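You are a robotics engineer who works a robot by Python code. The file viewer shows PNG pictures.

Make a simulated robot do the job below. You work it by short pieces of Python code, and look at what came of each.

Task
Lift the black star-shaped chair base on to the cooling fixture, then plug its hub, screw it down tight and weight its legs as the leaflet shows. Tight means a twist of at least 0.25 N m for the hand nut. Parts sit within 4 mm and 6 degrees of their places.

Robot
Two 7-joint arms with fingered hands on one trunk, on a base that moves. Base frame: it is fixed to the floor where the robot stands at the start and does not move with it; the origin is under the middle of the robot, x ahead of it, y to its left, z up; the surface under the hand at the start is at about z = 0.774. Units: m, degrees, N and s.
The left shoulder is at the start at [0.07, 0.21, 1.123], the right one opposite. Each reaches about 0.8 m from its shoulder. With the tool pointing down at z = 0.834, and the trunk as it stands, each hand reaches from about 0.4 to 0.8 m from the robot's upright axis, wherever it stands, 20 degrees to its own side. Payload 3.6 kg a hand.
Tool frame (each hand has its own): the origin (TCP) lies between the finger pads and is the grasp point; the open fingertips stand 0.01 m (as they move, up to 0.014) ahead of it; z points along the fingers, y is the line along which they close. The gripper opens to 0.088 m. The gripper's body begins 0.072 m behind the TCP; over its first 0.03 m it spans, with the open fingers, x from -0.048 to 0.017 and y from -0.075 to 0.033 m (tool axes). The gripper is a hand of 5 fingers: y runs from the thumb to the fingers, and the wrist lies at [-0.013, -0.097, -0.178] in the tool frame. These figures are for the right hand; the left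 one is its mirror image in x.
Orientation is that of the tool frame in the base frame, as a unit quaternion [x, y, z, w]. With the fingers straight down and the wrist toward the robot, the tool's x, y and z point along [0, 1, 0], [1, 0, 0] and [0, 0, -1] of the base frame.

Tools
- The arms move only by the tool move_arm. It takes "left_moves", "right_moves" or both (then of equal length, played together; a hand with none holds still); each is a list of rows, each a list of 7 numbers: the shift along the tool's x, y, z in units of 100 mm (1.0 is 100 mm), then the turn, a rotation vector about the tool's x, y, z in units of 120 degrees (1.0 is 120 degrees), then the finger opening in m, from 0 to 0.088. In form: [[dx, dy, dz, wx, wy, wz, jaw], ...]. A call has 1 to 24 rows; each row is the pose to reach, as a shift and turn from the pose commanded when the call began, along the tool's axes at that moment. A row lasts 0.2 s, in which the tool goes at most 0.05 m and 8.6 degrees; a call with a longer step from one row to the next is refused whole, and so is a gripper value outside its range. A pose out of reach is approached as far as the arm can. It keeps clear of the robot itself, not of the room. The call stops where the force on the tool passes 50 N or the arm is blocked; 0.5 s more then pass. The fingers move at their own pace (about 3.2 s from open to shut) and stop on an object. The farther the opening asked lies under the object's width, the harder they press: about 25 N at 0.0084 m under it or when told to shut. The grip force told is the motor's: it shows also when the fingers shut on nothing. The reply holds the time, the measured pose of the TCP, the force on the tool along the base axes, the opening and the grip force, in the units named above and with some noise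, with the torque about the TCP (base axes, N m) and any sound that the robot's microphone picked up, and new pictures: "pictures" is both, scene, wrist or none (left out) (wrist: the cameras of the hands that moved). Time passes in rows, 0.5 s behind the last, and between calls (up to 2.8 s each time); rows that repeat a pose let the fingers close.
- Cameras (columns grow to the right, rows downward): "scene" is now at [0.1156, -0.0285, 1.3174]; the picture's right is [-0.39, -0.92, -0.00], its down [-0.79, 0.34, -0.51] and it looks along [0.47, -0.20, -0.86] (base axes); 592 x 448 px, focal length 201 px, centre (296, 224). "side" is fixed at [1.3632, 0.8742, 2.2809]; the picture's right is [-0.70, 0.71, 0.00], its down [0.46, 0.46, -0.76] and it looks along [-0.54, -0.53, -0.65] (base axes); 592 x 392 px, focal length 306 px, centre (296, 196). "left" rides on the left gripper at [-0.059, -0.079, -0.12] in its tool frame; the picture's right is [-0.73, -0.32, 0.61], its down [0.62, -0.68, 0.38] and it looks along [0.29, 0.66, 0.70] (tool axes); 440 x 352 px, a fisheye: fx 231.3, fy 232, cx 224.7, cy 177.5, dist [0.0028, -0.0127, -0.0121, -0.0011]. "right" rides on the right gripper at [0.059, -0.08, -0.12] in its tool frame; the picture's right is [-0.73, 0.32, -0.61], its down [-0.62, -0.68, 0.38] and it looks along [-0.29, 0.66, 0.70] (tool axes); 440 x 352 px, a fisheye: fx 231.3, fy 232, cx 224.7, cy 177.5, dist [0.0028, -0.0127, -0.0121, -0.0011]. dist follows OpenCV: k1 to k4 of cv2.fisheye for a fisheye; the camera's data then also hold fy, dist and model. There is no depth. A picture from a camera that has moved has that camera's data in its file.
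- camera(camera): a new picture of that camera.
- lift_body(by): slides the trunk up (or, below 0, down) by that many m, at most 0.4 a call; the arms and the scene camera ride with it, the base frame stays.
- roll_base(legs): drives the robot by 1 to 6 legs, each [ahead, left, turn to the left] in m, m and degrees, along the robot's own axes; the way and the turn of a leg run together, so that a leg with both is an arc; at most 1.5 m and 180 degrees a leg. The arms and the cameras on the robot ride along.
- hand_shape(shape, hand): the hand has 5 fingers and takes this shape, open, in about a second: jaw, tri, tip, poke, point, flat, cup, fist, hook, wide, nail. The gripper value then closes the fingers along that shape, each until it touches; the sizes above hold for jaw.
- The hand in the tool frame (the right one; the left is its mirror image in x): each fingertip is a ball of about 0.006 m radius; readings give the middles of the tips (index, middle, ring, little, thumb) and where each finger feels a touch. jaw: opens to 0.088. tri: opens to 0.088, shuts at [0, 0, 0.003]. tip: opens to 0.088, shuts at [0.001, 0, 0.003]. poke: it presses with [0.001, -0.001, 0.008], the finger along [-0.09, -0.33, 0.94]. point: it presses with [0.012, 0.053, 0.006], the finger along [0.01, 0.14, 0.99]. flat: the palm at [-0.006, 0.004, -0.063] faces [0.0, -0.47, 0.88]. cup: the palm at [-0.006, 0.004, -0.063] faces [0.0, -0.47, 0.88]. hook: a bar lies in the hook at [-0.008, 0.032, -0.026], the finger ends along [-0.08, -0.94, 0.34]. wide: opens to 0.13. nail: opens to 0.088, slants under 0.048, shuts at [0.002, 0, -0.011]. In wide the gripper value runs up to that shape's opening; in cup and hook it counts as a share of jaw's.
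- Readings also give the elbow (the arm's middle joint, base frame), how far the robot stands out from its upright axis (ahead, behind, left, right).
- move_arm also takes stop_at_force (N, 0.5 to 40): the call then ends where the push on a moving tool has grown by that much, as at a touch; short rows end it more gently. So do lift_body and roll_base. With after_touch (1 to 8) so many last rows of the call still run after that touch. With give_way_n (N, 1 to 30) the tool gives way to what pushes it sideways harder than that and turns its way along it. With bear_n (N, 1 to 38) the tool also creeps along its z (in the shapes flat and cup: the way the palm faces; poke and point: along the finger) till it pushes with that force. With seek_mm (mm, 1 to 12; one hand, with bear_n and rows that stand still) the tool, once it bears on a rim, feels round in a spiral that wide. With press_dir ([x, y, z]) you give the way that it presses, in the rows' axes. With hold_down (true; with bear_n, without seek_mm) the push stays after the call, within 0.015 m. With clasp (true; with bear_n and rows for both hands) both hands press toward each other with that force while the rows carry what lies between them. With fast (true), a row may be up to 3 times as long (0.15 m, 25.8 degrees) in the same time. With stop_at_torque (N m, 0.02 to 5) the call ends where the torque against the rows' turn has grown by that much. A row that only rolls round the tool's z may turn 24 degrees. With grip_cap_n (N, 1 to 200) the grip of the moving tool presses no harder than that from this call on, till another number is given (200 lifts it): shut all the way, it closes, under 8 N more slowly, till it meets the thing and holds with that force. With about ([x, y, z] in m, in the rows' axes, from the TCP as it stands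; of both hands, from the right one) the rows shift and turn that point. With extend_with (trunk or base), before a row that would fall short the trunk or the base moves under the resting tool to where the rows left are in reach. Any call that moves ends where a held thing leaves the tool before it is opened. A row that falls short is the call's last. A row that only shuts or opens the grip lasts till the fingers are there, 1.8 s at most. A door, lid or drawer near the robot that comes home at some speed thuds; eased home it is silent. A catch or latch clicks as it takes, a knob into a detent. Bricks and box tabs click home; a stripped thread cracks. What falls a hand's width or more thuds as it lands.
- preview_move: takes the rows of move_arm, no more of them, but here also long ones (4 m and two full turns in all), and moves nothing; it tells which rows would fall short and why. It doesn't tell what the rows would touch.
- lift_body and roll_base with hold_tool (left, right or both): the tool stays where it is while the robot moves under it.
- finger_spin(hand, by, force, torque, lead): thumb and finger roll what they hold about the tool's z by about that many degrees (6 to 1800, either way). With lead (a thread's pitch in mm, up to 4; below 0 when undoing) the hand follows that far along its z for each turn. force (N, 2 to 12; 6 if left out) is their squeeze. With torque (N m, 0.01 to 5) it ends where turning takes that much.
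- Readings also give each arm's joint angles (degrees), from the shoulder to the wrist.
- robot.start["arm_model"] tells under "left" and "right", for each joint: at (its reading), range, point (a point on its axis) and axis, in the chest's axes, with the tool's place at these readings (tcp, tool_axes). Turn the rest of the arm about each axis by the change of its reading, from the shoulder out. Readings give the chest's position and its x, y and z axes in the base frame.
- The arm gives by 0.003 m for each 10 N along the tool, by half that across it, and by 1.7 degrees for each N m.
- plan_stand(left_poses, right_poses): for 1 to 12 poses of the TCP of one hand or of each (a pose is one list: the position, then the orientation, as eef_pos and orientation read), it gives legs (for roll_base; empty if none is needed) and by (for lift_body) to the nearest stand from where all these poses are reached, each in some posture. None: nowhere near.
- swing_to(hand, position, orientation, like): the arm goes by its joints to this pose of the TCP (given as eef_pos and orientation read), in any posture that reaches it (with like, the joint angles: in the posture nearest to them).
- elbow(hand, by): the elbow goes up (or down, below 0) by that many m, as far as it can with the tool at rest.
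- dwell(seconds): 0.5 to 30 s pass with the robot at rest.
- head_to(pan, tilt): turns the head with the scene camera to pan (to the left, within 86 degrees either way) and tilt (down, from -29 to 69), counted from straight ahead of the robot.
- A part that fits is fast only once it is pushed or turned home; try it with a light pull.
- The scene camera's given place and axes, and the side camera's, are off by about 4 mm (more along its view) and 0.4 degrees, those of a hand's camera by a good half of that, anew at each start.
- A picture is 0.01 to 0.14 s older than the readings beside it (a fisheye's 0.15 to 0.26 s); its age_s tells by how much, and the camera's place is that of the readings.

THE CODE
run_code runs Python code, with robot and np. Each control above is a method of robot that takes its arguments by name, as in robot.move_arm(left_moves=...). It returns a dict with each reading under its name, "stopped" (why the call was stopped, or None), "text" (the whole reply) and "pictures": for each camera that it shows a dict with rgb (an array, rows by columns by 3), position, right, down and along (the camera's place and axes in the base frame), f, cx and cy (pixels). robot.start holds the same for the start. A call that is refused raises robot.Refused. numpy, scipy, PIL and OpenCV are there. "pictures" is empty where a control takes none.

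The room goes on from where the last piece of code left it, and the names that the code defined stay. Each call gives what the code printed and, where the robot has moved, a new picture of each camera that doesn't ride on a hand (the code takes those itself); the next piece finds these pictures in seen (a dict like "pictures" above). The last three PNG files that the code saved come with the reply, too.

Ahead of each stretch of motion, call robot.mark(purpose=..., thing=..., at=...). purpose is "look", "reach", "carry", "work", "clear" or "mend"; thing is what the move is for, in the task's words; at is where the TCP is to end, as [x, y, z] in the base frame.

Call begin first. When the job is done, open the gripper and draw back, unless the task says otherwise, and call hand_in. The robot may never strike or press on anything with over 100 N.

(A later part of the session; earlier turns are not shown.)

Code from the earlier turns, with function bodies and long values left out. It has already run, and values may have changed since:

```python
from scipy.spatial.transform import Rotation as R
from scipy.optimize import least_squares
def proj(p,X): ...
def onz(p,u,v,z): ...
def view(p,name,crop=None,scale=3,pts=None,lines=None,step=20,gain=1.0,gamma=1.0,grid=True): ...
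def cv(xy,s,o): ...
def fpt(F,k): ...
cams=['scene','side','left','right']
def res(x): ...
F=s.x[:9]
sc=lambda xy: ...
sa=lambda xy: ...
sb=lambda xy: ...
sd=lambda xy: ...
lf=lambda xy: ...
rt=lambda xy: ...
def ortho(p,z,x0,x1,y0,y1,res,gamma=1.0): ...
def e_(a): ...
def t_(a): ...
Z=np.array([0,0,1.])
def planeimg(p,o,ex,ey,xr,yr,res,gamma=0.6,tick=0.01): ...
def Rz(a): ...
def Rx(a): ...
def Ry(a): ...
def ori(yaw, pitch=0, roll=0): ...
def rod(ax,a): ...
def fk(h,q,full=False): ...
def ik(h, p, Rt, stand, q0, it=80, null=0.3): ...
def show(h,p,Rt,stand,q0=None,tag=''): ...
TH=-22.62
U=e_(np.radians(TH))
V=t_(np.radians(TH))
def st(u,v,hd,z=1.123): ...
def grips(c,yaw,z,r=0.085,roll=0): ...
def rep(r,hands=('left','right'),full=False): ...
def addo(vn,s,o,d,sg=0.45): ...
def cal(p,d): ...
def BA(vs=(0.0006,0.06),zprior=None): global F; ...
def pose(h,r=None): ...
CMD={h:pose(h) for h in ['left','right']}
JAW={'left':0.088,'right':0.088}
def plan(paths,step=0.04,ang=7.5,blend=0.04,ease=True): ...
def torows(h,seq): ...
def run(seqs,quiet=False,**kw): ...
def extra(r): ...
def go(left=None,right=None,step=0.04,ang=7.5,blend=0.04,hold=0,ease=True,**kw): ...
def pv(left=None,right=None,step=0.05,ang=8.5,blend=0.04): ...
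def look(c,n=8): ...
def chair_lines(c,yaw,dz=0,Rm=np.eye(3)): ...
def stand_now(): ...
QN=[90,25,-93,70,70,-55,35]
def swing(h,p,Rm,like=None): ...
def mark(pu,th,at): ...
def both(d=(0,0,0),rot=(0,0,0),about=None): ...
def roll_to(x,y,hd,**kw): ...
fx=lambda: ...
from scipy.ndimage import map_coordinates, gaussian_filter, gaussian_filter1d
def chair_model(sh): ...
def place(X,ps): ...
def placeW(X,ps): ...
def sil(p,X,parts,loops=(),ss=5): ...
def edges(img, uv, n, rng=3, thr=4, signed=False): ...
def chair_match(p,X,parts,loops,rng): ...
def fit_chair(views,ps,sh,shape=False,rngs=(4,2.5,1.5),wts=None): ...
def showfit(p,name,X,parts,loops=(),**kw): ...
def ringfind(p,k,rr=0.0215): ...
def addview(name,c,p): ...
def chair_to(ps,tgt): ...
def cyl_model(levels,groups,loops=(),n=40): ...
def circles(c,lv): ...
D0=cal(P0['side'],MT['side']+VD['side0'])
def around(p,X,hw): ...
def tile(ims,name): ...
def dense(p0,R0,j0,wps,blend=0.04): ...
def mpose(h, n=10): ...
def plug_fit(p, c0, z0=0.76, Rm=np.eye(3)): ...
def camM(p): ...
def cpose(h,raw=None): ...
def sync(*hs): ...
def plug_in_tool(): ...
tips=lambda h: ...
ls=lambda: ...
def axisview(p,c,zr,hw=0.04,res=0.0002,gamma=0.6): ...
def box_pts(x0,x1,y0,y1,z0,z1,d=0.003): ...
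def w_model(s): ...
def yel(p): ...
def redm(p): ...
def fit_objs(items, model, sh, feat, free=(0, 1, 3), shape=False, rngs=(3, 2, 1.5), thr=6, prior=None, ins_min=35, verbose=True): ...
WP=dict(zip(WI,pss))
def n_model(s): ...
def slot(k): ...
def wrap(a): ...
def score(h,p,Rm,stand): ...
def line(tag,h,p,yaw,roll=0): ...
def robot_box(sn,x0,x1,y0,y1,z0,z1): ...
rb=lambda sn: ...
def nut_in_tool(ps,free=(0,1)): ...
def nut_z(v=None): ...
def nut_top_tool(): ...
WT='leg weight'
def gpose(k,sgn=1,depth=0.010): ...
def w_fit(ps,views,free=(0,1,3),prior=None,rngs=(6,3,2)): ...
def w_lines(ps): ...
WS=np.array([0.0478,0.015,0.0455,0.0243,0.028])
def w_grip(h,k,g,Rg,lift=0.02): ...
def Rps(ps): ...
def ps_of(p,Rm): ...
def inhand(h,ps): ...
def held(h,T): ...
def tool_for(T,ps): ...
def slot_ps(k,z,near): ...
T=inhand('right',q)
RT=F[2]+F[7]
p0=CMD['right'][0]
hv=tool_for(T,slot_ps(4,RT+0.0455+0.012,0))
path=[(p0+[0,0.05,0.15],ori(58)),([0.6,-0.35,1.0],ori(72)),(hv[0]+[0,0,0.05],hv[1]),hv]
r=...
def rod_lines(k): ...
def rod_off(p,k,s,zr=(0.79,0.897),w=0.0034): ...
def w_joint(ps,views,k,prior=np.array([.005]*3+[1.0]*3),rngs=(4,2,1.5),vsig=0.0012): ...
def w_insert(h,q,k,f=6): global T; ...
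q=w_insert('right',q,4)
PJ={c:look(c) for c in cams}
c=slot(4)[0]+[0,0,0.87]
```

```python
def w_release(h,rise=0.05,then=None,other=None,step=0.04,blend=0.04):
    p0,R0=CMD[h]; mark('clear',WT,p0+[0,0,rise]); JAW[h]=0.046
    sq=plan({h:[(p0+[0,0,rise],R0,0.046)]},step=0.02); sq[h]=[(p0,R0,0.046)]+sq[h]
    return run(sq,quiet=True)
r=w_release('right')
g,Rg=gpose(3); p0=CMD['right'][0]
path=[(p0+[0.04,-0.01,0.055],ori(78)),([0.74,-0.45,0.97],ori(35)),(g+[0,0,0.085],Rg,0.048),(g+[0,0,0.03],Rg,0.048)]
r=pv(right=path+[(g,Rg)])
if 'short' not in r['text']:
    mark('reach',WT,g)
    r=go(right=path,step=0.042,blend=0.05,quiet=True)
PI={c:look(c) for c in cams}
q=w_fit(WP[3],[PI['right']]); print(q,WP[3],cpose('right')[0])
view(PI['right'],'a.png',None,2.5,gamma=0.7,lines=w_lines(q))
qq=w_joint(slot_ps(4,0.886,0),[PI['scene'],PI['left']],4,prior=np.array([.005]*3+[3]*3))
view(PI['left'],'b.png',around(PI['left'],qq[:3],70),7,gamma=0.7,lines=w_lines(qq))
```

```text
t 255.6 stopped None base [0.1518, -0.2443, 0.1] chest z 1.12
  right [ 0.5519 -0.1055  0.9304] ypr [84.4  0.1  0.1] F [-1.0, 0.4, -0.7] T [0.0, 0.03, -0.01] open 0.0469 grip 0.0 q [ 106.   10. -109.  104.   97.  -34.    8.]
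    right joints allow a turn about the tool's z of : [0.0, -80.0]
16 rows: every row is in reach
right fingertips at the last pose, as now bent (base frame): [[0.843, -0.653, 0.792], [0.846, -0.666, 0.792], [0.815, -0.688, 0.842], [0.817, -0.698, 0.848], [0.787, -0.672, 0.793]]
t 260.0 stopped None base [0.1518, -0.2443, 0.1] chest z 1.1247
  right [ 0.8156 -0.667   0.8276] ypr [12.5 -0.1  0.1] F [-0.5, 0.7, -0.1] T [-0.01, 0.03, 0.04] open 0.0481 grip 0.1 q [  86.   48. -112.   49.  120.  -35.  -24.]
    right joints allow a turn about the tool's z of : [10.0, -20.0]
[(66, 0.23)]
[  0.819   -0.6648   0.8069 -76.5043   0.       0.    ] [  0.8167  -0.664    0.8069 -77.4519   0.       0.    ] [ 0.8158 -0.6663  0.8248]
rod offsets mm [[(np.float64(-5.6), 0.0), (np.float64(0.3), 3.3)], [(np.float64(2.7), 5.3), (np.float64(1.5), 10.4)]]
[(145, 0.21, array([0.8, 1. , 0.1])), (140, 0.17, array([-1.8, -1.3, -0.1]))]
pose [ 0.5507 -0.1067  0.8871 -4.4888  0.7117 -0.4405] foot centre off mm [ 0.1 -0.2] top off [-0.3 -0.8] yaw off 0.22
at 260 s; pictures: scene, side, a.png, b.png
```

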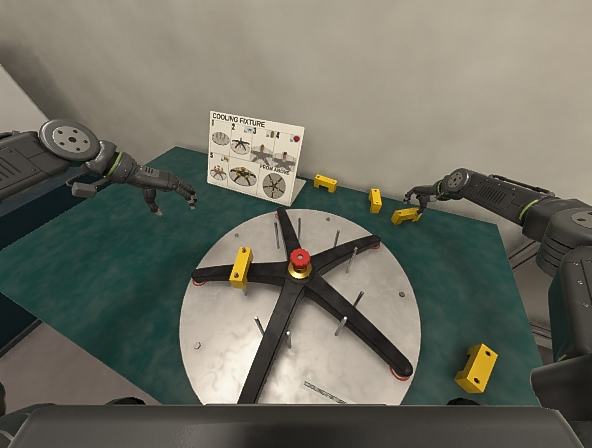

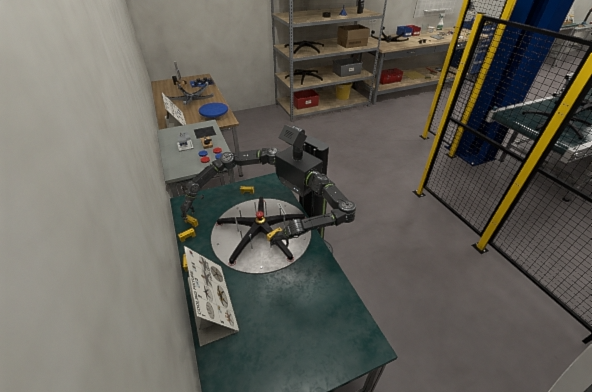

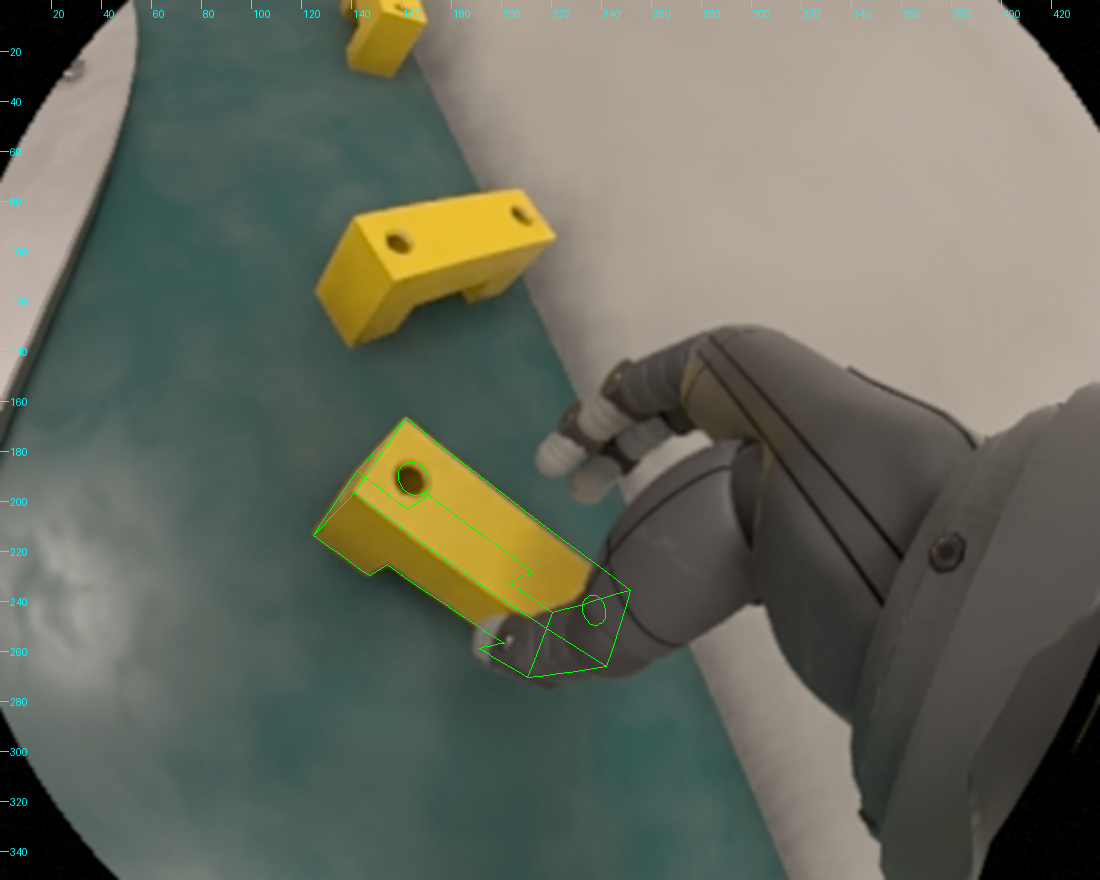

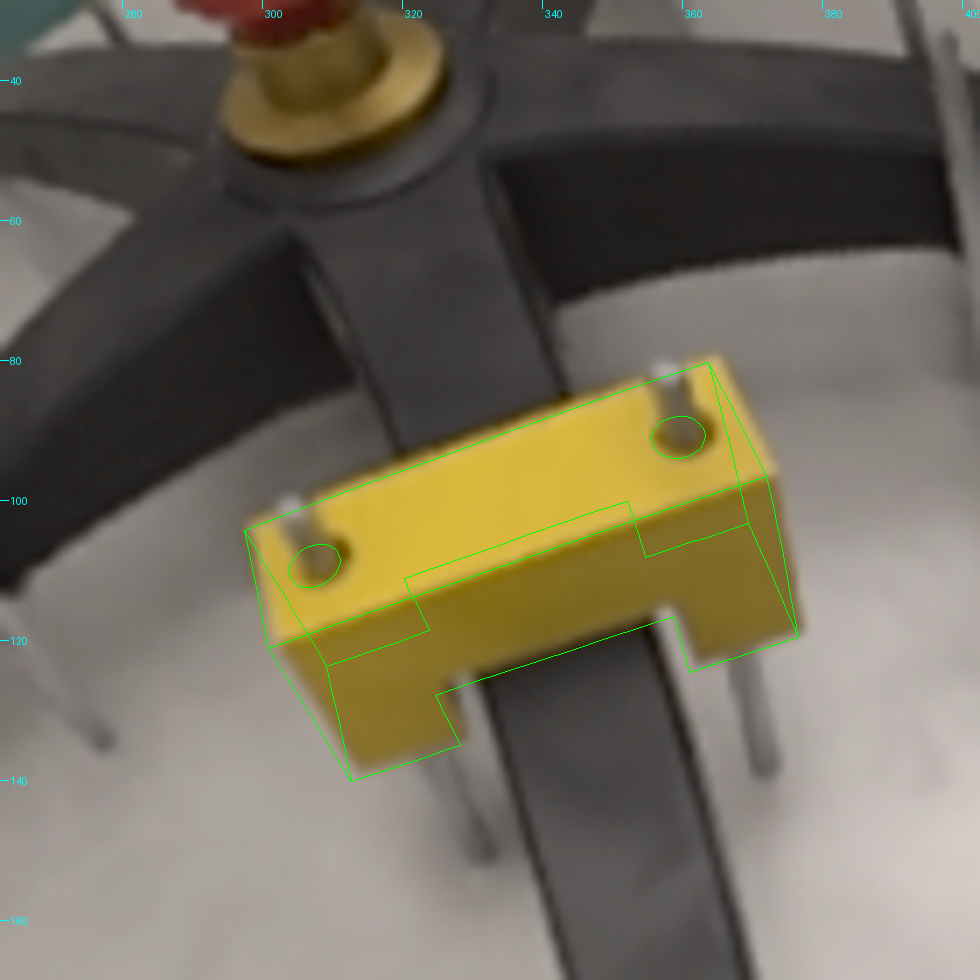

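```python
PW3=PI['right']
for uv in [(440,110),(560,355),(720,700),(780,850)]: c=onz(PW3,*cv(uv,2.5,(0,0)),0.761); print('far table edge',c@U,c@V)
print('W2',w_fit(WP[2],[PW3]),WP[2])
WP[3]=q
ok=w_grip('right',3,*gpose(3)); print(ok)
if ok:
    q=w_fit(WP[3]+[0,0,0.018,0,0,0],[look('right'),look('scene')],free=range(6),prior=np.array([.004]*3+[1]*3)); T=inhand('right',q); print(q,T[0])
    p0=CMD['right'][0]; hv=tool_for(T,slot_ps(3,RT+0.0455+0.012,q[3]))
    path=[(p0+[-0.02,0.04,0.14],hv[1]),(hv[0]+[0.03,-0.15,0.04],hv[1]),(hv[0]+[0,0,0.04],hv[1]),hv]
    r=pv(right=path+[(hv[0]-[0,0,0.08],hv[1])])
    if 'short' not in r['text'] and abs(T[0][2]+0.009)<0.004:
        mark('carry',WT,hv[0]-[0,0,0.072])
        r=go(right=path,step=0.035,blend=0.07,quiet=True)
        PJ={c:look(c) for c in cams}
        q=w_joint(held('right',T),[PJ['right'],PJ['scene'],PJ['left']],3)
        q2=w_joint(held('right',T),[PJ['right']],3)
        c=slot(3)[0]+[0,0,0.915]
        tile([view(PJ[cm],None,around(PJ[cm],c,hw),260/hw,gamma=0.7,lines=w_lines(q)+rod_lines(3)) for cm,hw in (('right',90),('left',60),('scene',32))],'a.png')
```

```text
far table edge 1.119753956309419 -0.03507188270020961
far table edge 1.1218969576045423 -0.21801915295104965
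far table edge 1.1250073912329077 -0.4129237090026987
far table edge 1.122426557762643 -0.5201431284134632
[(131, 0.12)]
W2 [ 0.9047 -0.5671  0.8061 -8.5561  0.      0.    ] [ 0.9039 -0.567   0.8061 -8.227   0.      0.    ]
t 262.3 stopped None base [0.1518, -0.2443, 0.1] chest z 1.1247
  right [ 0.8191 -0.6648  0.7979] ypr [13.5  0.   0.2] F [0.7, 0.3, 0.0] T [-0.03, -0.01, 0.02] open 0.0441 grip 0.0 q [  81.   45. -108.   43.  122.  -34.  -29.]
    right joints allow a turn about the tool's z of : [0.0, -10.0]
[(90, 0.29)]
weight in tool [-0.0012 -0.0021 -0.0006] [  0.8173  -0.6641   0.8069 -77.0347   0.       0.    ]
t 264.1 stopped None base [0.1518, -0.2443, 0.1] chest z 1.1247
  right [ 0.819  -0.665   0.7976] ypr [13.4  0.2  0.1] F [0.4, -0.6, 0.9] T [0.04, 0.0, -0.02] open 0.0195 grip 22.4 q [  81.   45. -108.   44.  122.  -34.  -29.]
    left_mean force : [0.09, -0.01, 0.03]
    right_mean force : [0.52, -0.06, 0.17]
    right_touch : [[0.0078, 0.0146, 0.0039], [-0.0072, 0.0129, 0.0024], None, None, [0.0006, -0.0166, 0.002]]
    right joints allow a turn about the tool's z of : [0.0, -10.0]
t 265.7 stopped None base [0.1518, -0.2443, 0.1] chest z 1.125
  right [ 0.8212 -0.6647  0.8181] ypr [13.5  0.   0.2] F [0.3, 0.7, -8.1] T [-0.01, -0.07, 0.0] open 0.0196 grip 22.1 q [  84.   47. -109.   46.  120.  -35.  -26.]
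    right_touch : [[0.0084, 0.0125, 0.0034], [-0.0081, 0.0127, 0.0031], None, None, [-0.0005, -0.017, 0.0019]]
    right joints allow a turn about the tool's z of : [10.0, -10.0]
True
[(103, 0.17), (125, 0.23)]
[  0.8208  -0.6669   0.8245 -76.2224   1.6511   0.5486] [-0.0028 -0.0015 -0.0085]
14 rows: every row is in reach
right fingertips at the last pose, as now bent (base frame): [[0.701, -0.206, 0.866], [0.704, -0.222, 0.868], [0.685, -0.238, 0.925], [0.687, -0.247, 0.929], [0.667, -0.222, 0.868]]
t 270.2 stopped None base [0.1518, -0.2443, 0.1] chest z 1.1231
  right [ 0.6862 -0.2157  0.9511] ypr [12.9  0.5 -1.5] F [0.4, 0.0, -7.1] T [0.02, -0.04, 0.0] open 0.0197 grip 22.2 q [ 113.   15. -116.  102.   68.  -58.   84.]
    right_touch : [[0.008, 0.0132, 0.0043], [-0.007, 0.0133, 0.003], None, None, [0.0001, -0.0175, 0.0021]]
    right joints allow a turn about the tool's z of : [70.0, -110.0]
rod offsets mm [[(np.float64(1.0), 18.8), (np.float64(1.0), 17.5)], [(np.float64(0.8), 32.9), (np.float64(1.0), 25.6)], [(np.float64(-2.7), 6.4), (np.float64(1.4), 21.5)]]
[(100, 0.21, array([-0.1, -1. , -0.6])), (150, 0.29, array([ 0.7, -0.8, -0.3])), (102, 0.4, array([-0.2, -1.8,  0.9]))]
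pose [  0.6854  -0.2174   0.9587 -76.4655   0.3139  -0.6729] foot centre off mm [1.4 3.6] top off [0.9 3.4] yaw off 0.24
rod offsets mm [[(np.float64(1.0), 18.8), (np.float64(1.0), 17.5)]]
[(101, 0.15, array([-0.4, -0.9, -0. ]))]
pose [  0.6863  -0.2174   0.9577 -76.5761   0.176    0.0397] foot centre off mm [1.7 3.5] top off [1.7 3.4] yaw off 0.13
at 270 s; pictures: scene, side, a.png
```

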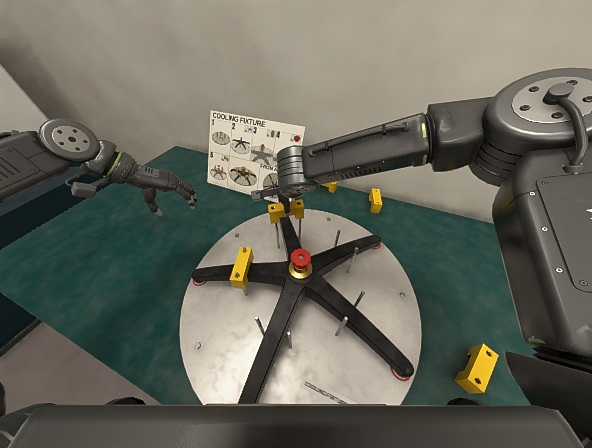

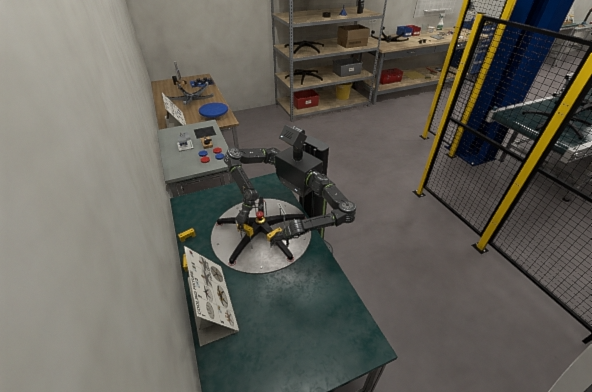

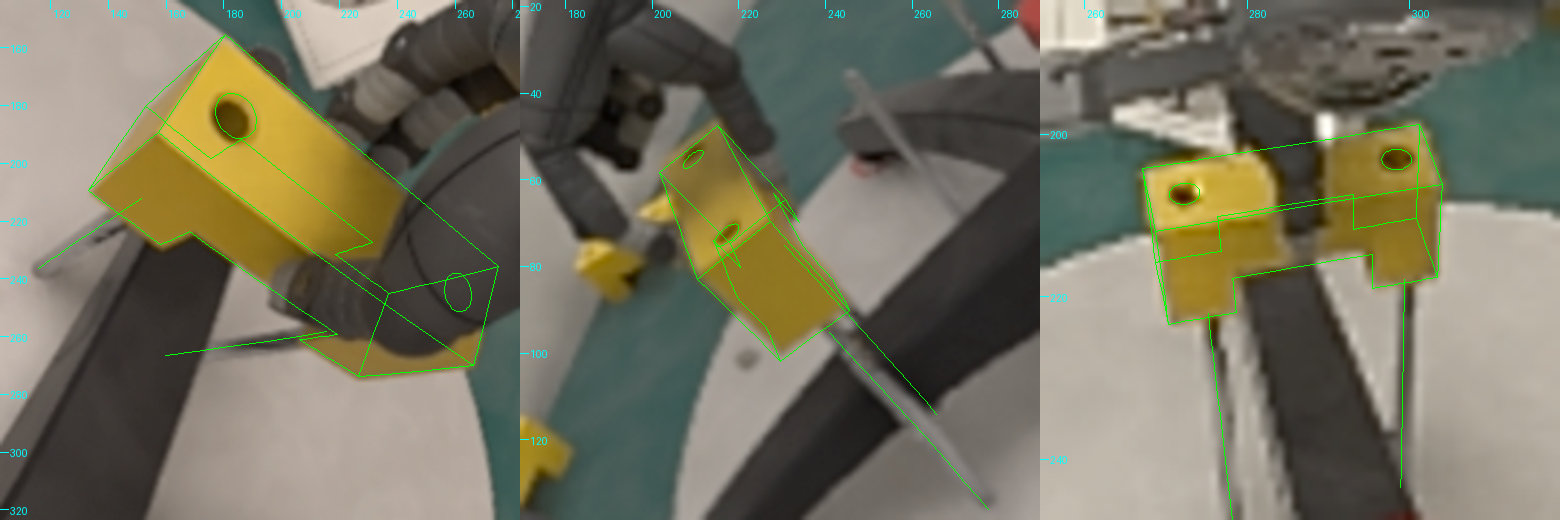

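```python
q=(q+q2)/2+[0.0003,0,0,0,0,0]
q=w_insert('right',q,3)
PJ={c:look(c) for c in cams}
c=slot(3)[0]+[0,0,0.87]
tile([view(PJ[cm],None,around(PJ[cm],c,hw),260/hw,gamma=0.7) for cm,hw in (('right',90),('left',60),('scene',32))],'a.png')
```

```text
t 274.2 stopped stopped in row 17 (right hand): the force on the tool changed by as much as was asked; the commanded pose now lies on the row's line, as far along as the tool got base [0.1518, -0.2443, 0.1] chest z 1.1227
  right [ 0.6856 -0.2191  0.8795] ypr [13.1  0.  -2. ] F [0.1, -0.1, -4.7] T [0.0, 0.0, 0.0] open 0.0198 grip 22.0 q [ 106.   13. -120.  101.   58.  -56.   90.]
    right_touch : [[0.0077, 0.0125, 0.005], [-0.0068, 0.0131, 0.003], None, None, [0.0006, -0.017, 0.0014]]
    right joints allow a turn about the tool's z of : [80.0, -40.0]
    stopped in row 17 (right hand) : the force on the tool changed by as much as was asked; the commanded pose now lies on the row's line, as far along as the tool got
weight now [  0.6848  -0.2211   0.8873 -76.5317  -0.2153  -0.2699]
at 274 s; pictures: scene, side, a.png
```

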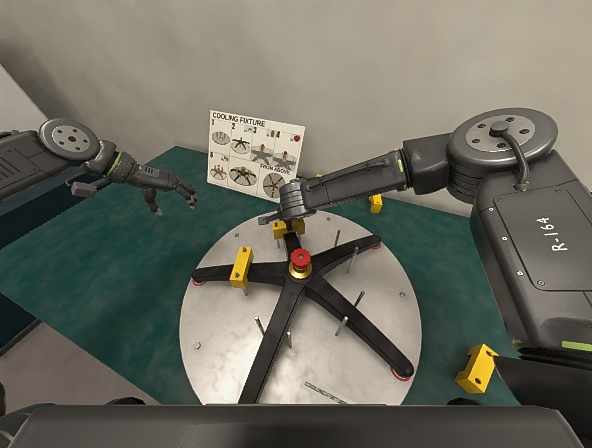

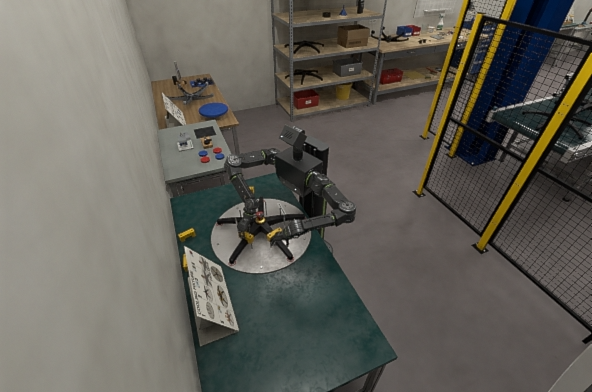

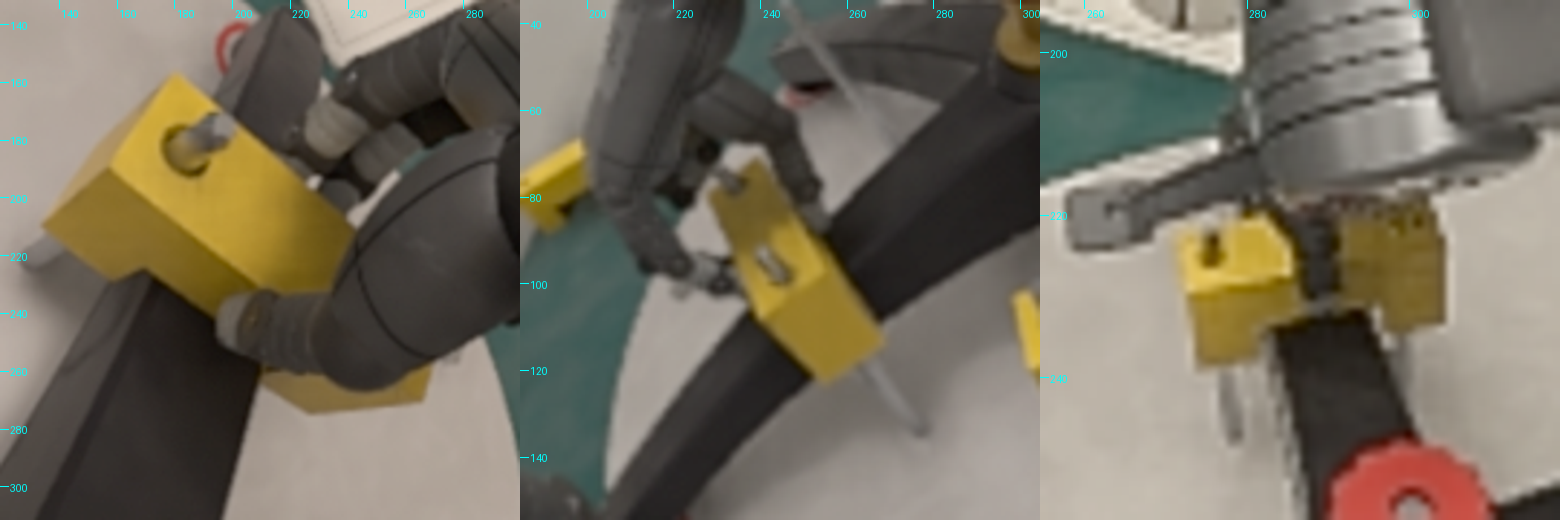

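```python
WP[2]=w_fit(WP[2],[PW3]); WP[2][2]=0.8069; WP[1][2]=0.8069
def uv_(p): return np.round([p@U,p@V,p[2]],3)
def armpts(h,q,stand):
    _,_,pts,_=fk(h,q,True); return pts@Rz(stand[2]).T+[stand[0],stand[1],stand[3]]
def reach(h,p,Rm,stand):
    s=1 if h=='left' else -1; w=p+Rm@[0.013*s,-0.097,-0.178]; sh=Rz(stand[2])@[0.071,0.21*s,0]+[stand[0],stand[1],stand[3]]; return round(float(np.linalg.norm(w-sh)),3),uv_(w)
print('W3 ref',reach('right',*gpose(3),stand_now()))
for u,v,th,z in [(0.222,-0.13,-33,1.12),(0.222,-0.13,-33,1.08),(0.21,-0.1,-40,1.08),(0.222,-0.16,-33,1.08)]:
    sD=st(u,v,TH+th,z); print('stand',u,v,th,z,np.round(sD,3))
    for roll in (25,32,40):
        Rm=ori(WP[2][3]-90,0,roll); g=WP[2][:3]-[0,0,0.01]; print('  ',reach('left',g,Rm,sD),end=' '); show('left',g,Rm,sD,QN,'W2 roll %d'%roll)
    for pt in (10,15,22):
        Rm=ori(WP[1][3]-90,pt,0); g=WP[1][:3]-[0,0,0.01]; print('  ',reach('left',g,Rm,sD),end=' '); show('left',g,Rm,sD,QN,'W1 pitch %d'%pt)
    for zz in (0.877,0.98): show('left',slot(2)[0]+[0,0,zz],ori(wrap(slot(2)[1]),0,32),sD,QN,'   slot2 roll32')
```

```text
[(131, 0.12)]
W3 ref (0.58, array([ 0.941, -0.366,  0.975]))
stand 0.222 -0.13 -33 1.12 [  0.155  -0.205 -55.62    1.12 ]
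   (0.602, array([ 0.968, -0.097,  0.964])) W2 roll 25 left [ 70.  26. -55.  11.  93. -43. -86.] err 0.001 margin 9 elbow [ 0.62 -0.3   1.04]
   (0.587, array([ 0.949, -0.102,  0.955])) W2 roll 32 left [ 66.  37. -68.  35.  89. -32. -68.] err 0.000 margin 33 elbow [ 0.64 -0.25  1.02]
   (0.573, array([ 0.928, -0.107,  0.942])) W2 roll 40 left [ 66.  42. -79.  46.  78. -22. -51.] err 0.000 margin 44 elbow [ 0.65 -0.23  1.03]
   (0.59, array([0.958, 0.076, 0.955])) W1 pitch 10 left [ 64.  54. -75.  33.  83. -27.   6.] err 0.000 margin 31 elbow [ 0.66 -0.17  1.04]
   (0.581, array([0.945, 0.078, 0.944])) W1 pitch 15 left [ 62.  58. -79.  41.  74. -20.  19.] err 0.000 margin 39 elbow [ 0.66 -0.14  1.04]
   (0.571, array([0.928, 0.08 , 0.926])) W1 pitch 22 left [ 62.  61. -84.  47.  46. -12.  52.] err 0.000 margin 45 elbow [ 0.66 -0.13  1.04]
   slot2 roll32 left [ 120.   51. -146.  142.   36.  -81.   87.] err 0.023 margin 0 elbow [ 0.66 -0.17  1.2 ]
   slot2 roll32 left [ 145.   53. -146.  144.   57.  -81.   75.] err 0.006 margin 0 elbow [ 0.64 -0.12  1.27]
stand 0.222 -0.13 -33 1.08 [  0.155  -0.205 -55.62    1.08 ]
   (0.593, array([ 0.968, -0.097,  0.964])) W2 roll 25 left [ 71.  35. -64.  29.  92. -44. -70.] err 0.000 margin 27 elbow [ 0.64 -0.26  1.01]
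   (0.577, array([ 0.949, -0.102,  0.955])) W2 roll 32 left [ 70.  42. -72.  43.  87. -35. -59.] err 0.000 margin 41 elbow [ 0.65 -0.23  1.  ]
   (0.562, array([ 0.928, -0.107,  0.942])) W2 roll 40 left [ 70.  45. -79.  52.  74. -27. -45.] err 0.000 margin 50 elbow [ 0.66 -0.21  1.  ]
   (0.58, array([0.958, 0.076, 0.955])) W1 pitch 10 left [ 68.  59. -77.  41.  77. -32.  13.] err 0.000 margin 39 elbow [ 0.67 -0.15  1.02]
   (0.57, array([0.945, 0.078, 0.944])) W1 pitch 15 left [ 66.  62. -79.  48.  69. -25.  24.] err 0.000 margin 46 elbow [ 0.67 -0.13  1.02]
   (0.559, array([0.928, 0.08 , 0.926])) W1 pitch 22 left [ 64.  65. -81.  54.  49. -18.  46.] err 0.000 margin 52 elbow [ 0.67 -0.11  1.02]
   slot2 roll32 left [ 131.   51. -147.  144.   43.  -81.   83.] err 0.014 margin 0 elbow [ 0.65 -0.15  1.2 ]
   slot2 roll32 left [ 153.   53. -144.  144.   66.  -81.   69.] err 0.003 margin 0 elbow [ 0.63 -0.1   1.24]
stand 0.21 -0.1 -40 1.08 [  0.155  -0.173 -62.62    1.08 ]
   (0.591, array([ 0.968, -0.097,  0.964])) W2 roll 25 left [ 70.  42. -65.  31.  93. -43. -67.] err 0.000 margin 29 elbow [ 0.65 -0.26  1.01]
   (0.576, array([ 0.949, -0.102,  0.955])) W2 roll 32 left [ 69.  48. -73.  44.  87. -34. -57.] err 0.000 margin 42 elbow [ 0.66 -0.23  1.01]
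   (0.56, array([ 0.928, -0.107,  0.942])) W2 roll 40 left [ 69.  52. -79.  53.  73. -26. -41.] err 0.000 margin 51 elbow [ 0.66 -0.21  1.01]
   (0.575, array([0.958, 0.076, 0.955])) W1 pitch 10 left [ 66.  66. -78.  44.  77. -30.  18.] err 0.000 margin 42 elbow [ 0.68 -0.14  1.02]
   (0.566, array([0.945, 0.078, 0.944])) W1 pitch 15 left [ 64.  69. -79.  50.  68. -24.  30.] err 0.000 margin 48 elbow [ 0.68 -0.12  1.02]
   (0.554, array([0.928, 0.08 , 0.926])) W1 pitch 22 left [ 61.  72. -81.  56.  44. -17.  55.] err 0.000 margin 54 elbow [ 0.68 -0.1   1.02]
   slot2 roll32 left [ 133.   57. -147.  144.   44.  -81.   82.] err 0.046 margin 0 elbow [ 0.66 -0.15  1.18]
   slot2 roll32 left [ 157.   57. -147.  143.   66.  -81.   69.] err 0.038 margin 0 elbow [ 0.64 -0.1   1.24]
stand 0.222 -0.16 -33 1.08 [  0.143  -0.233 -55.62    1.08 ]
   (0.589, array([ 0.968, -0.097,  0.964])) W2 roll 25 left [ 69.  40. -64.  34.  93. -45. -70.] err 0.000 margin 32 elbow [ 0.64 -0.27  1.  ]
   (0.572, array([ 0.949, -0.102,  0.955])) W2 roll 32 left [ 68.  46. -72.  46.  89. -35. -61.] err 0.000 margin 44 elbow [ 0.65 -0.24  1.  ]
   (0.557, array([ 0.928, -0.107,  0.942])) W2 roll 40 left [ 69.  50. -79.  55.  77. -26. -49.] err 0.000 margin 53 elbow [ 0.65 -0.22  1.01]
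   (0.584, array([0.958, 0.076, 0.955])) W1 pitch 10 left [ 67.  60. -75.  38.  84. -31.   4.] err 0.000 margin 36 elbow [ 0.66 -0.17  1.02]
   (0.574, array([0.945, 0.078, 0.944])) W1 pitch 15 left [ 65.  63. -78.  45.  78. -24.  14.] err 0.000 margin 43 elbow [ 0.66 -0.15  1.02]
   (0.563, array([0.928, 0.08 , 0.926])) W1 pitch 22 left [ 64.  67. -81.  52.  60. -15.  35.] err 0.000 margin 50 elbow [ 0.66 -0.13  1.02]
   slot2 roll32 left [ 125.   67. -141.  144.   38.  -81.   71.] err 0.037 margin 0 elbow [ 0.65 -0.12  1.14]
   slot2 roll32 left [ 158.   62. -147.  144.   63.  -81.   62.] err 0.032 margin 0 elbow [ 0.62 -0.09  1.22]
at 274 s; pictures: none, as the robot has not moved
```

```python
for z in (1.2,1.26,1.3):
    sD=st(0.222,-0.13,TH-33,z); print('chest',z)
    for zz in (0.877,0.97):
        show('left',slot(2)[0]+[0,0,zz],ori(wrap(slot(2)[1]),10,0),sD,QN,'   slot2 pitch10')
        show('left',slot(2)[0]+[0,0,zz],ori(wrap(slot(2)[1]),0,30),sD,QN,'   slot2 roll30')
for u,v,th,z in [(0.05,-0.15,-10,1.2),(0.02,-0.15,-15,1.2),(0.05,-0.1,-20,1.15),(0.05,-0.1,-33,1.25),(0.05,-0.15,0,1.25)]:
    sE=st(u,v,TH+th,z); print('stand',u,v,th,z)
    for zz in (0.877,0.97):
        show('left',slot(1)[0]+[0,0,zz],ori(wrap(slot(1)[1]),0,30),sE,QN,'   slot1 roll30')
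        show('right',slot(0)[0]+[0,0,zz],ori(wrap(slot(0)[1]+180)),sE,QN,'   slot0')
    show('right',*gpose(5),sE,QN,'   W5')
view(D0,'a.png',(120,130,260,392),4.5,gamma=0.7)
```

```text
chest 1.2
   slot2 pitch10 left [ 45.  83. -83. 135.   7. -50.  83.] err 0.000 margin 9 elbow [ 0.64 -0.01  1.16]
   slot2 roll30 left [  86.   59. -125.  135.   18.  -81.   79.] err 0.046 margin 0 elbow [ 0.67 -0.14  1.17]
   slot2 pitch10 left [ 63.  90. -82. 144.  30. -55.  71.] err 0.000 margin 0 elbow [0.64 0.01 1.19]
   slot2 roll30 left [ 121.   55. -143.  143.   37.  -81.   82.] err 0.022 margin 0 elbow [ 0.67 -0.15  1.28]
chest 1.26
   slot2 pitch10 left [ 35.  77. -82. 127.  -4. -47.  89.] err 0.000 margin 17 elbow [ 0.64 -0.03  1.18]
   slot2 roll30 left [  59.   59. -104.  126.    7.  -81.   73.] err 0.036 margin 0 elbow [ 0.66 -0.12  1.16]
   slot2 pitch10 left [ 51.  86. -83. 139.  15. -51.  79.] err 0.000 margin 5 elbow [ 0.64 -0.    1.23]
   slot2 roll30 left [ 100.   58. -133.  138.   25.  -81.   82.] err 0.041 margin 0 elbow [ 0.68 -0.15  1.27]
chest 1.3
   slot2 pitch10 left [ 30.  72. -80. 120. -11. -45.  92.] err 0.000 margin 24 elbow [ 0.64 -0.03  1.2 ]
   slot2 roll30 left [ 40.  57. -87. 119.  -1. -81.  67.] err 0.016 margin 0 elbow [ 0.64 -0.11  1.15]
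   slot2 pitch10 left [ 44.  83. -83. 134.   6. -50.  83.] err 0.000 margin 10 elbow [ 0.64 -0.01  1.25]
   slot2 roll30 left [  83.   60. -122.  134.   17.  -81.   78.] err 0.046 margin 0 elbow [ 0.67 -0.14  1.26]
stand 0.05 -0.15 -10 1.2
   slot1 roll30 left [ 62.  47. -86. 108.  69. -35. -47.] err 0.000 margin 36 elbow [0.44 0.05 1.09]
   slot0 right [  91.  -19. -118.   95.   51.  -76.  118.] err 0.000 margin 4 elbow [ 0.24 -0.42  1.19]
   slot1 roll30 left [ 74.  50. -84. 115.  77. -42. -43.] err 0.000 margin 29 elbow [0.46 0.05 1.14]
   slot0 right [ 111.  -19. -113.  101.   68.  -71.  118.] err 0.000 margin 4 elbow [ 0.22 -0.41  1.29]
   W5 right [ 54.  41. -70.  64. 104. -56. -69.] err 0.000 margin 25 elbow [ 0.01 -0.63  1.06]
stand 0.02 -0.15 -15 1.2
   slot1 roll30 left [ 62.  52. -84. 106.  75. -33. -52.] err 0.000 margin 38 elbow [0.43 0.04 1.1 ]
   slot0 right [  84.  -21. -113.   85.   47.  -75.  105.] err 0.000 margin 2 elbow [ 0.19 -0.41  1.16]
   slot1 roll30 left [ 74.  55. -83. 113.  82. -42. -48.] err 0.000 margin 31 elbow [0.44 0.05 1.15]
   slot0 right [ 105.  -21. -110.   91.   66.  -71.  107.] err 0.000 margin 2 elbow [ 0.18 -0.41  1.26]
   W5 right [ 60.  24. -71.  41. 105. -61. -78.] err 0.000 margin 20 elbow [ 0.03 -0.59  1.07]
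stand 0.05 -0.1 -20 1.15
   slot1 roll30 left [ 67.  55. -85. 118.  62. -39. -30.] err 0.000 margin 26 elbow [0.5  0.04 1.07]
   slot0 right [  99.  -19. -113.  101.   56.  -72.  112.] err 0.000 margin 4 elbow [ 0.21 -0.41  1.19]
   slot1 roll30 left [ 82.  57. -84. 122.  75. -46. -29.] err 0.000 margin 22 elbow [0.5  0.05 1.13]
   slot0 right [ 119.  -17. -107.  104.   73.  -67.  109.] err 0.000 margin 6 elbow [ 0.18 -0.4   1.28]
   W5 right [ 67.  28. -78.  47. 112. -65. -78.] err 0.000 margin 16 elbow [ 0.03 -0.58  1.05]
stand 0.05 -0.1 -33 1.25
   slot1 roll30 left [ 51.  68. -87. 117.  38. -24. -14.] err 0.000 margin 27 elbow [0.51 0.02 1.16]
   slot0 right [  56.  -22. -105.   82.   23.  -79.   82.] err 0.000 margin 1 elbow [ 0.12 -0.39  1.09]
   slot1 roll30 left [ 62.  75. -84. 127.  55. -33. -21.] err 0.000 margin 17 elbow [0.51 0.03 1.2 ]
   slot0 right [  84.  -23. -106.   92.   46.  -77.   95.] err 0.037 margin 0 elbow [ 0.15 -0.43  1.22]
   W5 right [  63.   -8.  -71.    2.  107.  -68. -104.] err 0.058 margin 0 elbow [ 0.08 -0.47  1.12]
stand 0.05 -0.15 0 1.25
   slot1 roll30 left [ 59.  30. -87.  93.  75. -34. -61.] err 0.000 margin 47 elbow [0.4  0.04 1.11]
   slot0 right [  86.  -11. -124.   97.   46.  -77.  126.] err 0.000 margin 4 elbow [ 0.27 -0.41  1.21]
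   slot1 roll30 left [ 69.  34. -86. 103.  78. -41. -52.] err 0.000 margin 40 elbow [0.42 0.05 1.16]
   slot0 right [ 106.  -12. -121.  106.   62.  -72.  128.] err 0.000 margin 9 elbow [ 0.27 -0.4   1.32]
   W5 right [ 39.  50. -59.  65. 105. -51. -73.] err 0.000 margin 30 elbow [ 0.02 -0.64  1.09]
at 274 s; pictures: a.png
```

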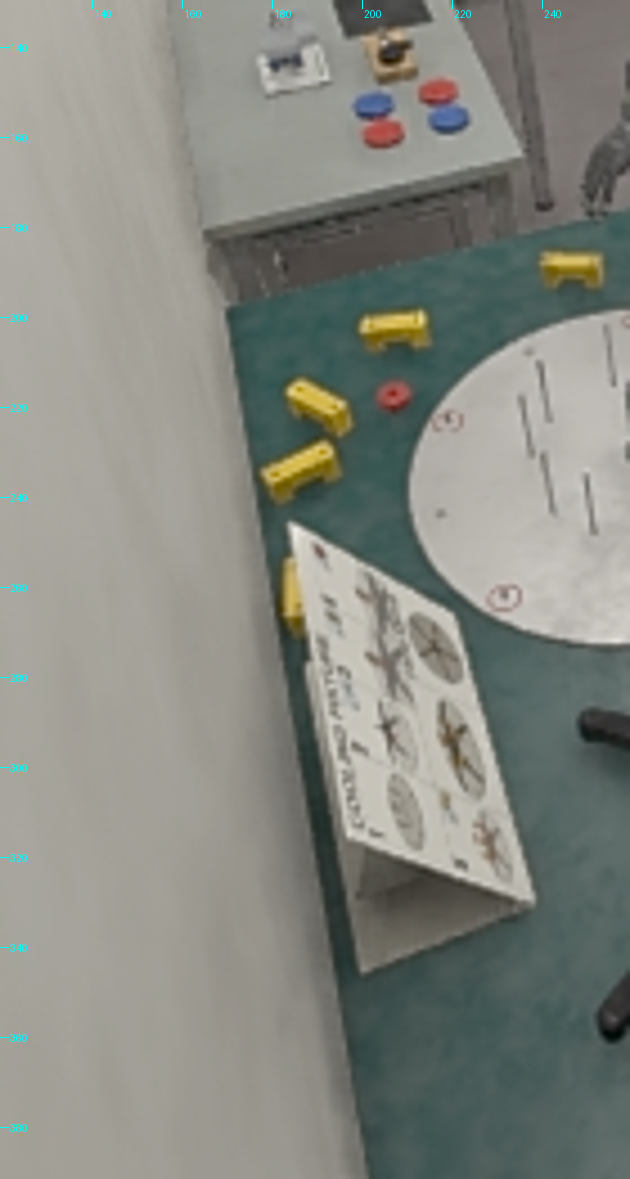

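```python
p0,R0=CMD['right']; mark('clear',WT,[0.58,-0.34,0.995]); JAW['right']=0.046
sq=plan({'right':[(p0+[0,0,0.075],R0,0.046),([0.58,-0.34,0.995],ori(58),0.048)]},step=0.03,blend=0.035); sq['right']=[(p0,R0,0.046)]+sq['right']
r=run(sq,quiet=True)
g1=WP[1][:3]-[0,0,0.01]; R1_=ori(WP[1][3]-90,10,4)
mark('reach',WT,g1)
sD=st(0.217,-0.125,TH-35)
r=roll_to(*sD[:3]); sn=stand_now(); print(uv_(np.array([sn[0],sn[1],0])),sn[2]-TH)
if not r['stopped']:
    r=rep(robot.lift_body(by=-0.035))
    r=robot.hand_shape(shape='tri',hand='left'); JAW['left']=0.088
    r=rep(robot.head_to(pan=35,tilt=48)); sync()
print(reach('left',g1,R1_,stand_now()))
PI={c:look(c) for c in cams}
print(w_fit(WP[1],[PI['scene'],PI['left']]),WP[1])
view(PI['scene'],'a.png',None,2.5,gamma=0.7,pts=fx())
view(PI['left'],'b.png',None,2.5,gamma=0.7)
view(PI['right'],'c.png',None,2.5,gamma=0.7,pts=fx())
```

```text
t 278.6 stopped None base [0.1518, -0.2443, 0.1] chest z 1.1233
  right [ 0.5814 -0.3416  0.9986] ypr [58.1  0.3  0.2] F [-0.3, 0.1, -0.5] T [-0.01, -0.03, 0.0] open 0.0471 grip 0.1 q [ 122.   53. -115.  126.   97.  -43.   14.]
    right joints allow a turn about the tool's z of : [160.0, -90.0]
t 281.7 stopped None base [0.1487, -0.2033, -57.3] chest z 1.1222
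  left [ 0.6662 -0.4561  0.9885] ypr [-125.5    0.2    0.1] F [0.6, 0.6, 0.0] T [-0.03, 0.0, 0.02] open 0.0612 grip 0.0 q [ 111.   72. -108.   99.  123.  -64.  -48.]
  right [ 0.304  -0.6156  0.9963] ypr [0.4 0.2 0.3] F [0.7, 0.0, 0.5] T [0.02, 0.0, 0.0] open 0.0471 grip 0.2 q [ 122.   54. -116.  126.   97.  -43.   14.]
[ 0.215 -0.13   0.   ] -34.67999999999999
t 282.6 stopped None base [0.1487, -0.2033, -57.3] chest z 1.0869
  left [ 0.6674 -0.4551  0.9543] ypr [-125.3    0.2    0.1] F [0.4, 0.2, -0.2] T [-0.01, 0.04, -0.01] open 0.0612 grip 0.0 q [ 111.   72. -108.   99.  123.  -64.  -48.]
  right [ 0.3032 -0.6149  0.963 ] ypr [0.5 0.2 0.3] F [0.2, 0.5, -0.2] T [-0.01, -0.03, 0.02] open 0.0471 grip 0.1 q [ 122.   53. -115.  126.   97.  -43.   14.]
t 284.9 stopped None base [0.1487, -0.2033, -57.3] chest z 1.0873
  left [ 0.6658 -0.4567  0.9525] ypr [-125.3    0.2    0.1] F [0.3, 0.0, 0.6] T [0.0, 0.02, -0.01] open 0.0878 grip 0.0 q [ 111.   72. -108.   99.  123.  -64.  -48.]
  right [ 0.3033 -0.6135  0.9615] ypr [0.5 0.2 0.3] F [-0.5, -0.9, 0.4] T [0.0, 0.0, -0.04] open 0.0471 grip 0.0 q [ 122.   53. -115.  126.   97.  -43.   14.]
(0.581, array([0.956, 0.063, 0.956]))
[(151, 0.17)]
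[ 1.0182 -0.3746  0.8069 59.2436  0.      0.    ] [ 1.0156 -0.3739  0.8069 59.4583  0.      0.    ]
at 285 s; pictures: scene, side, a.png, b.png, c.png
```

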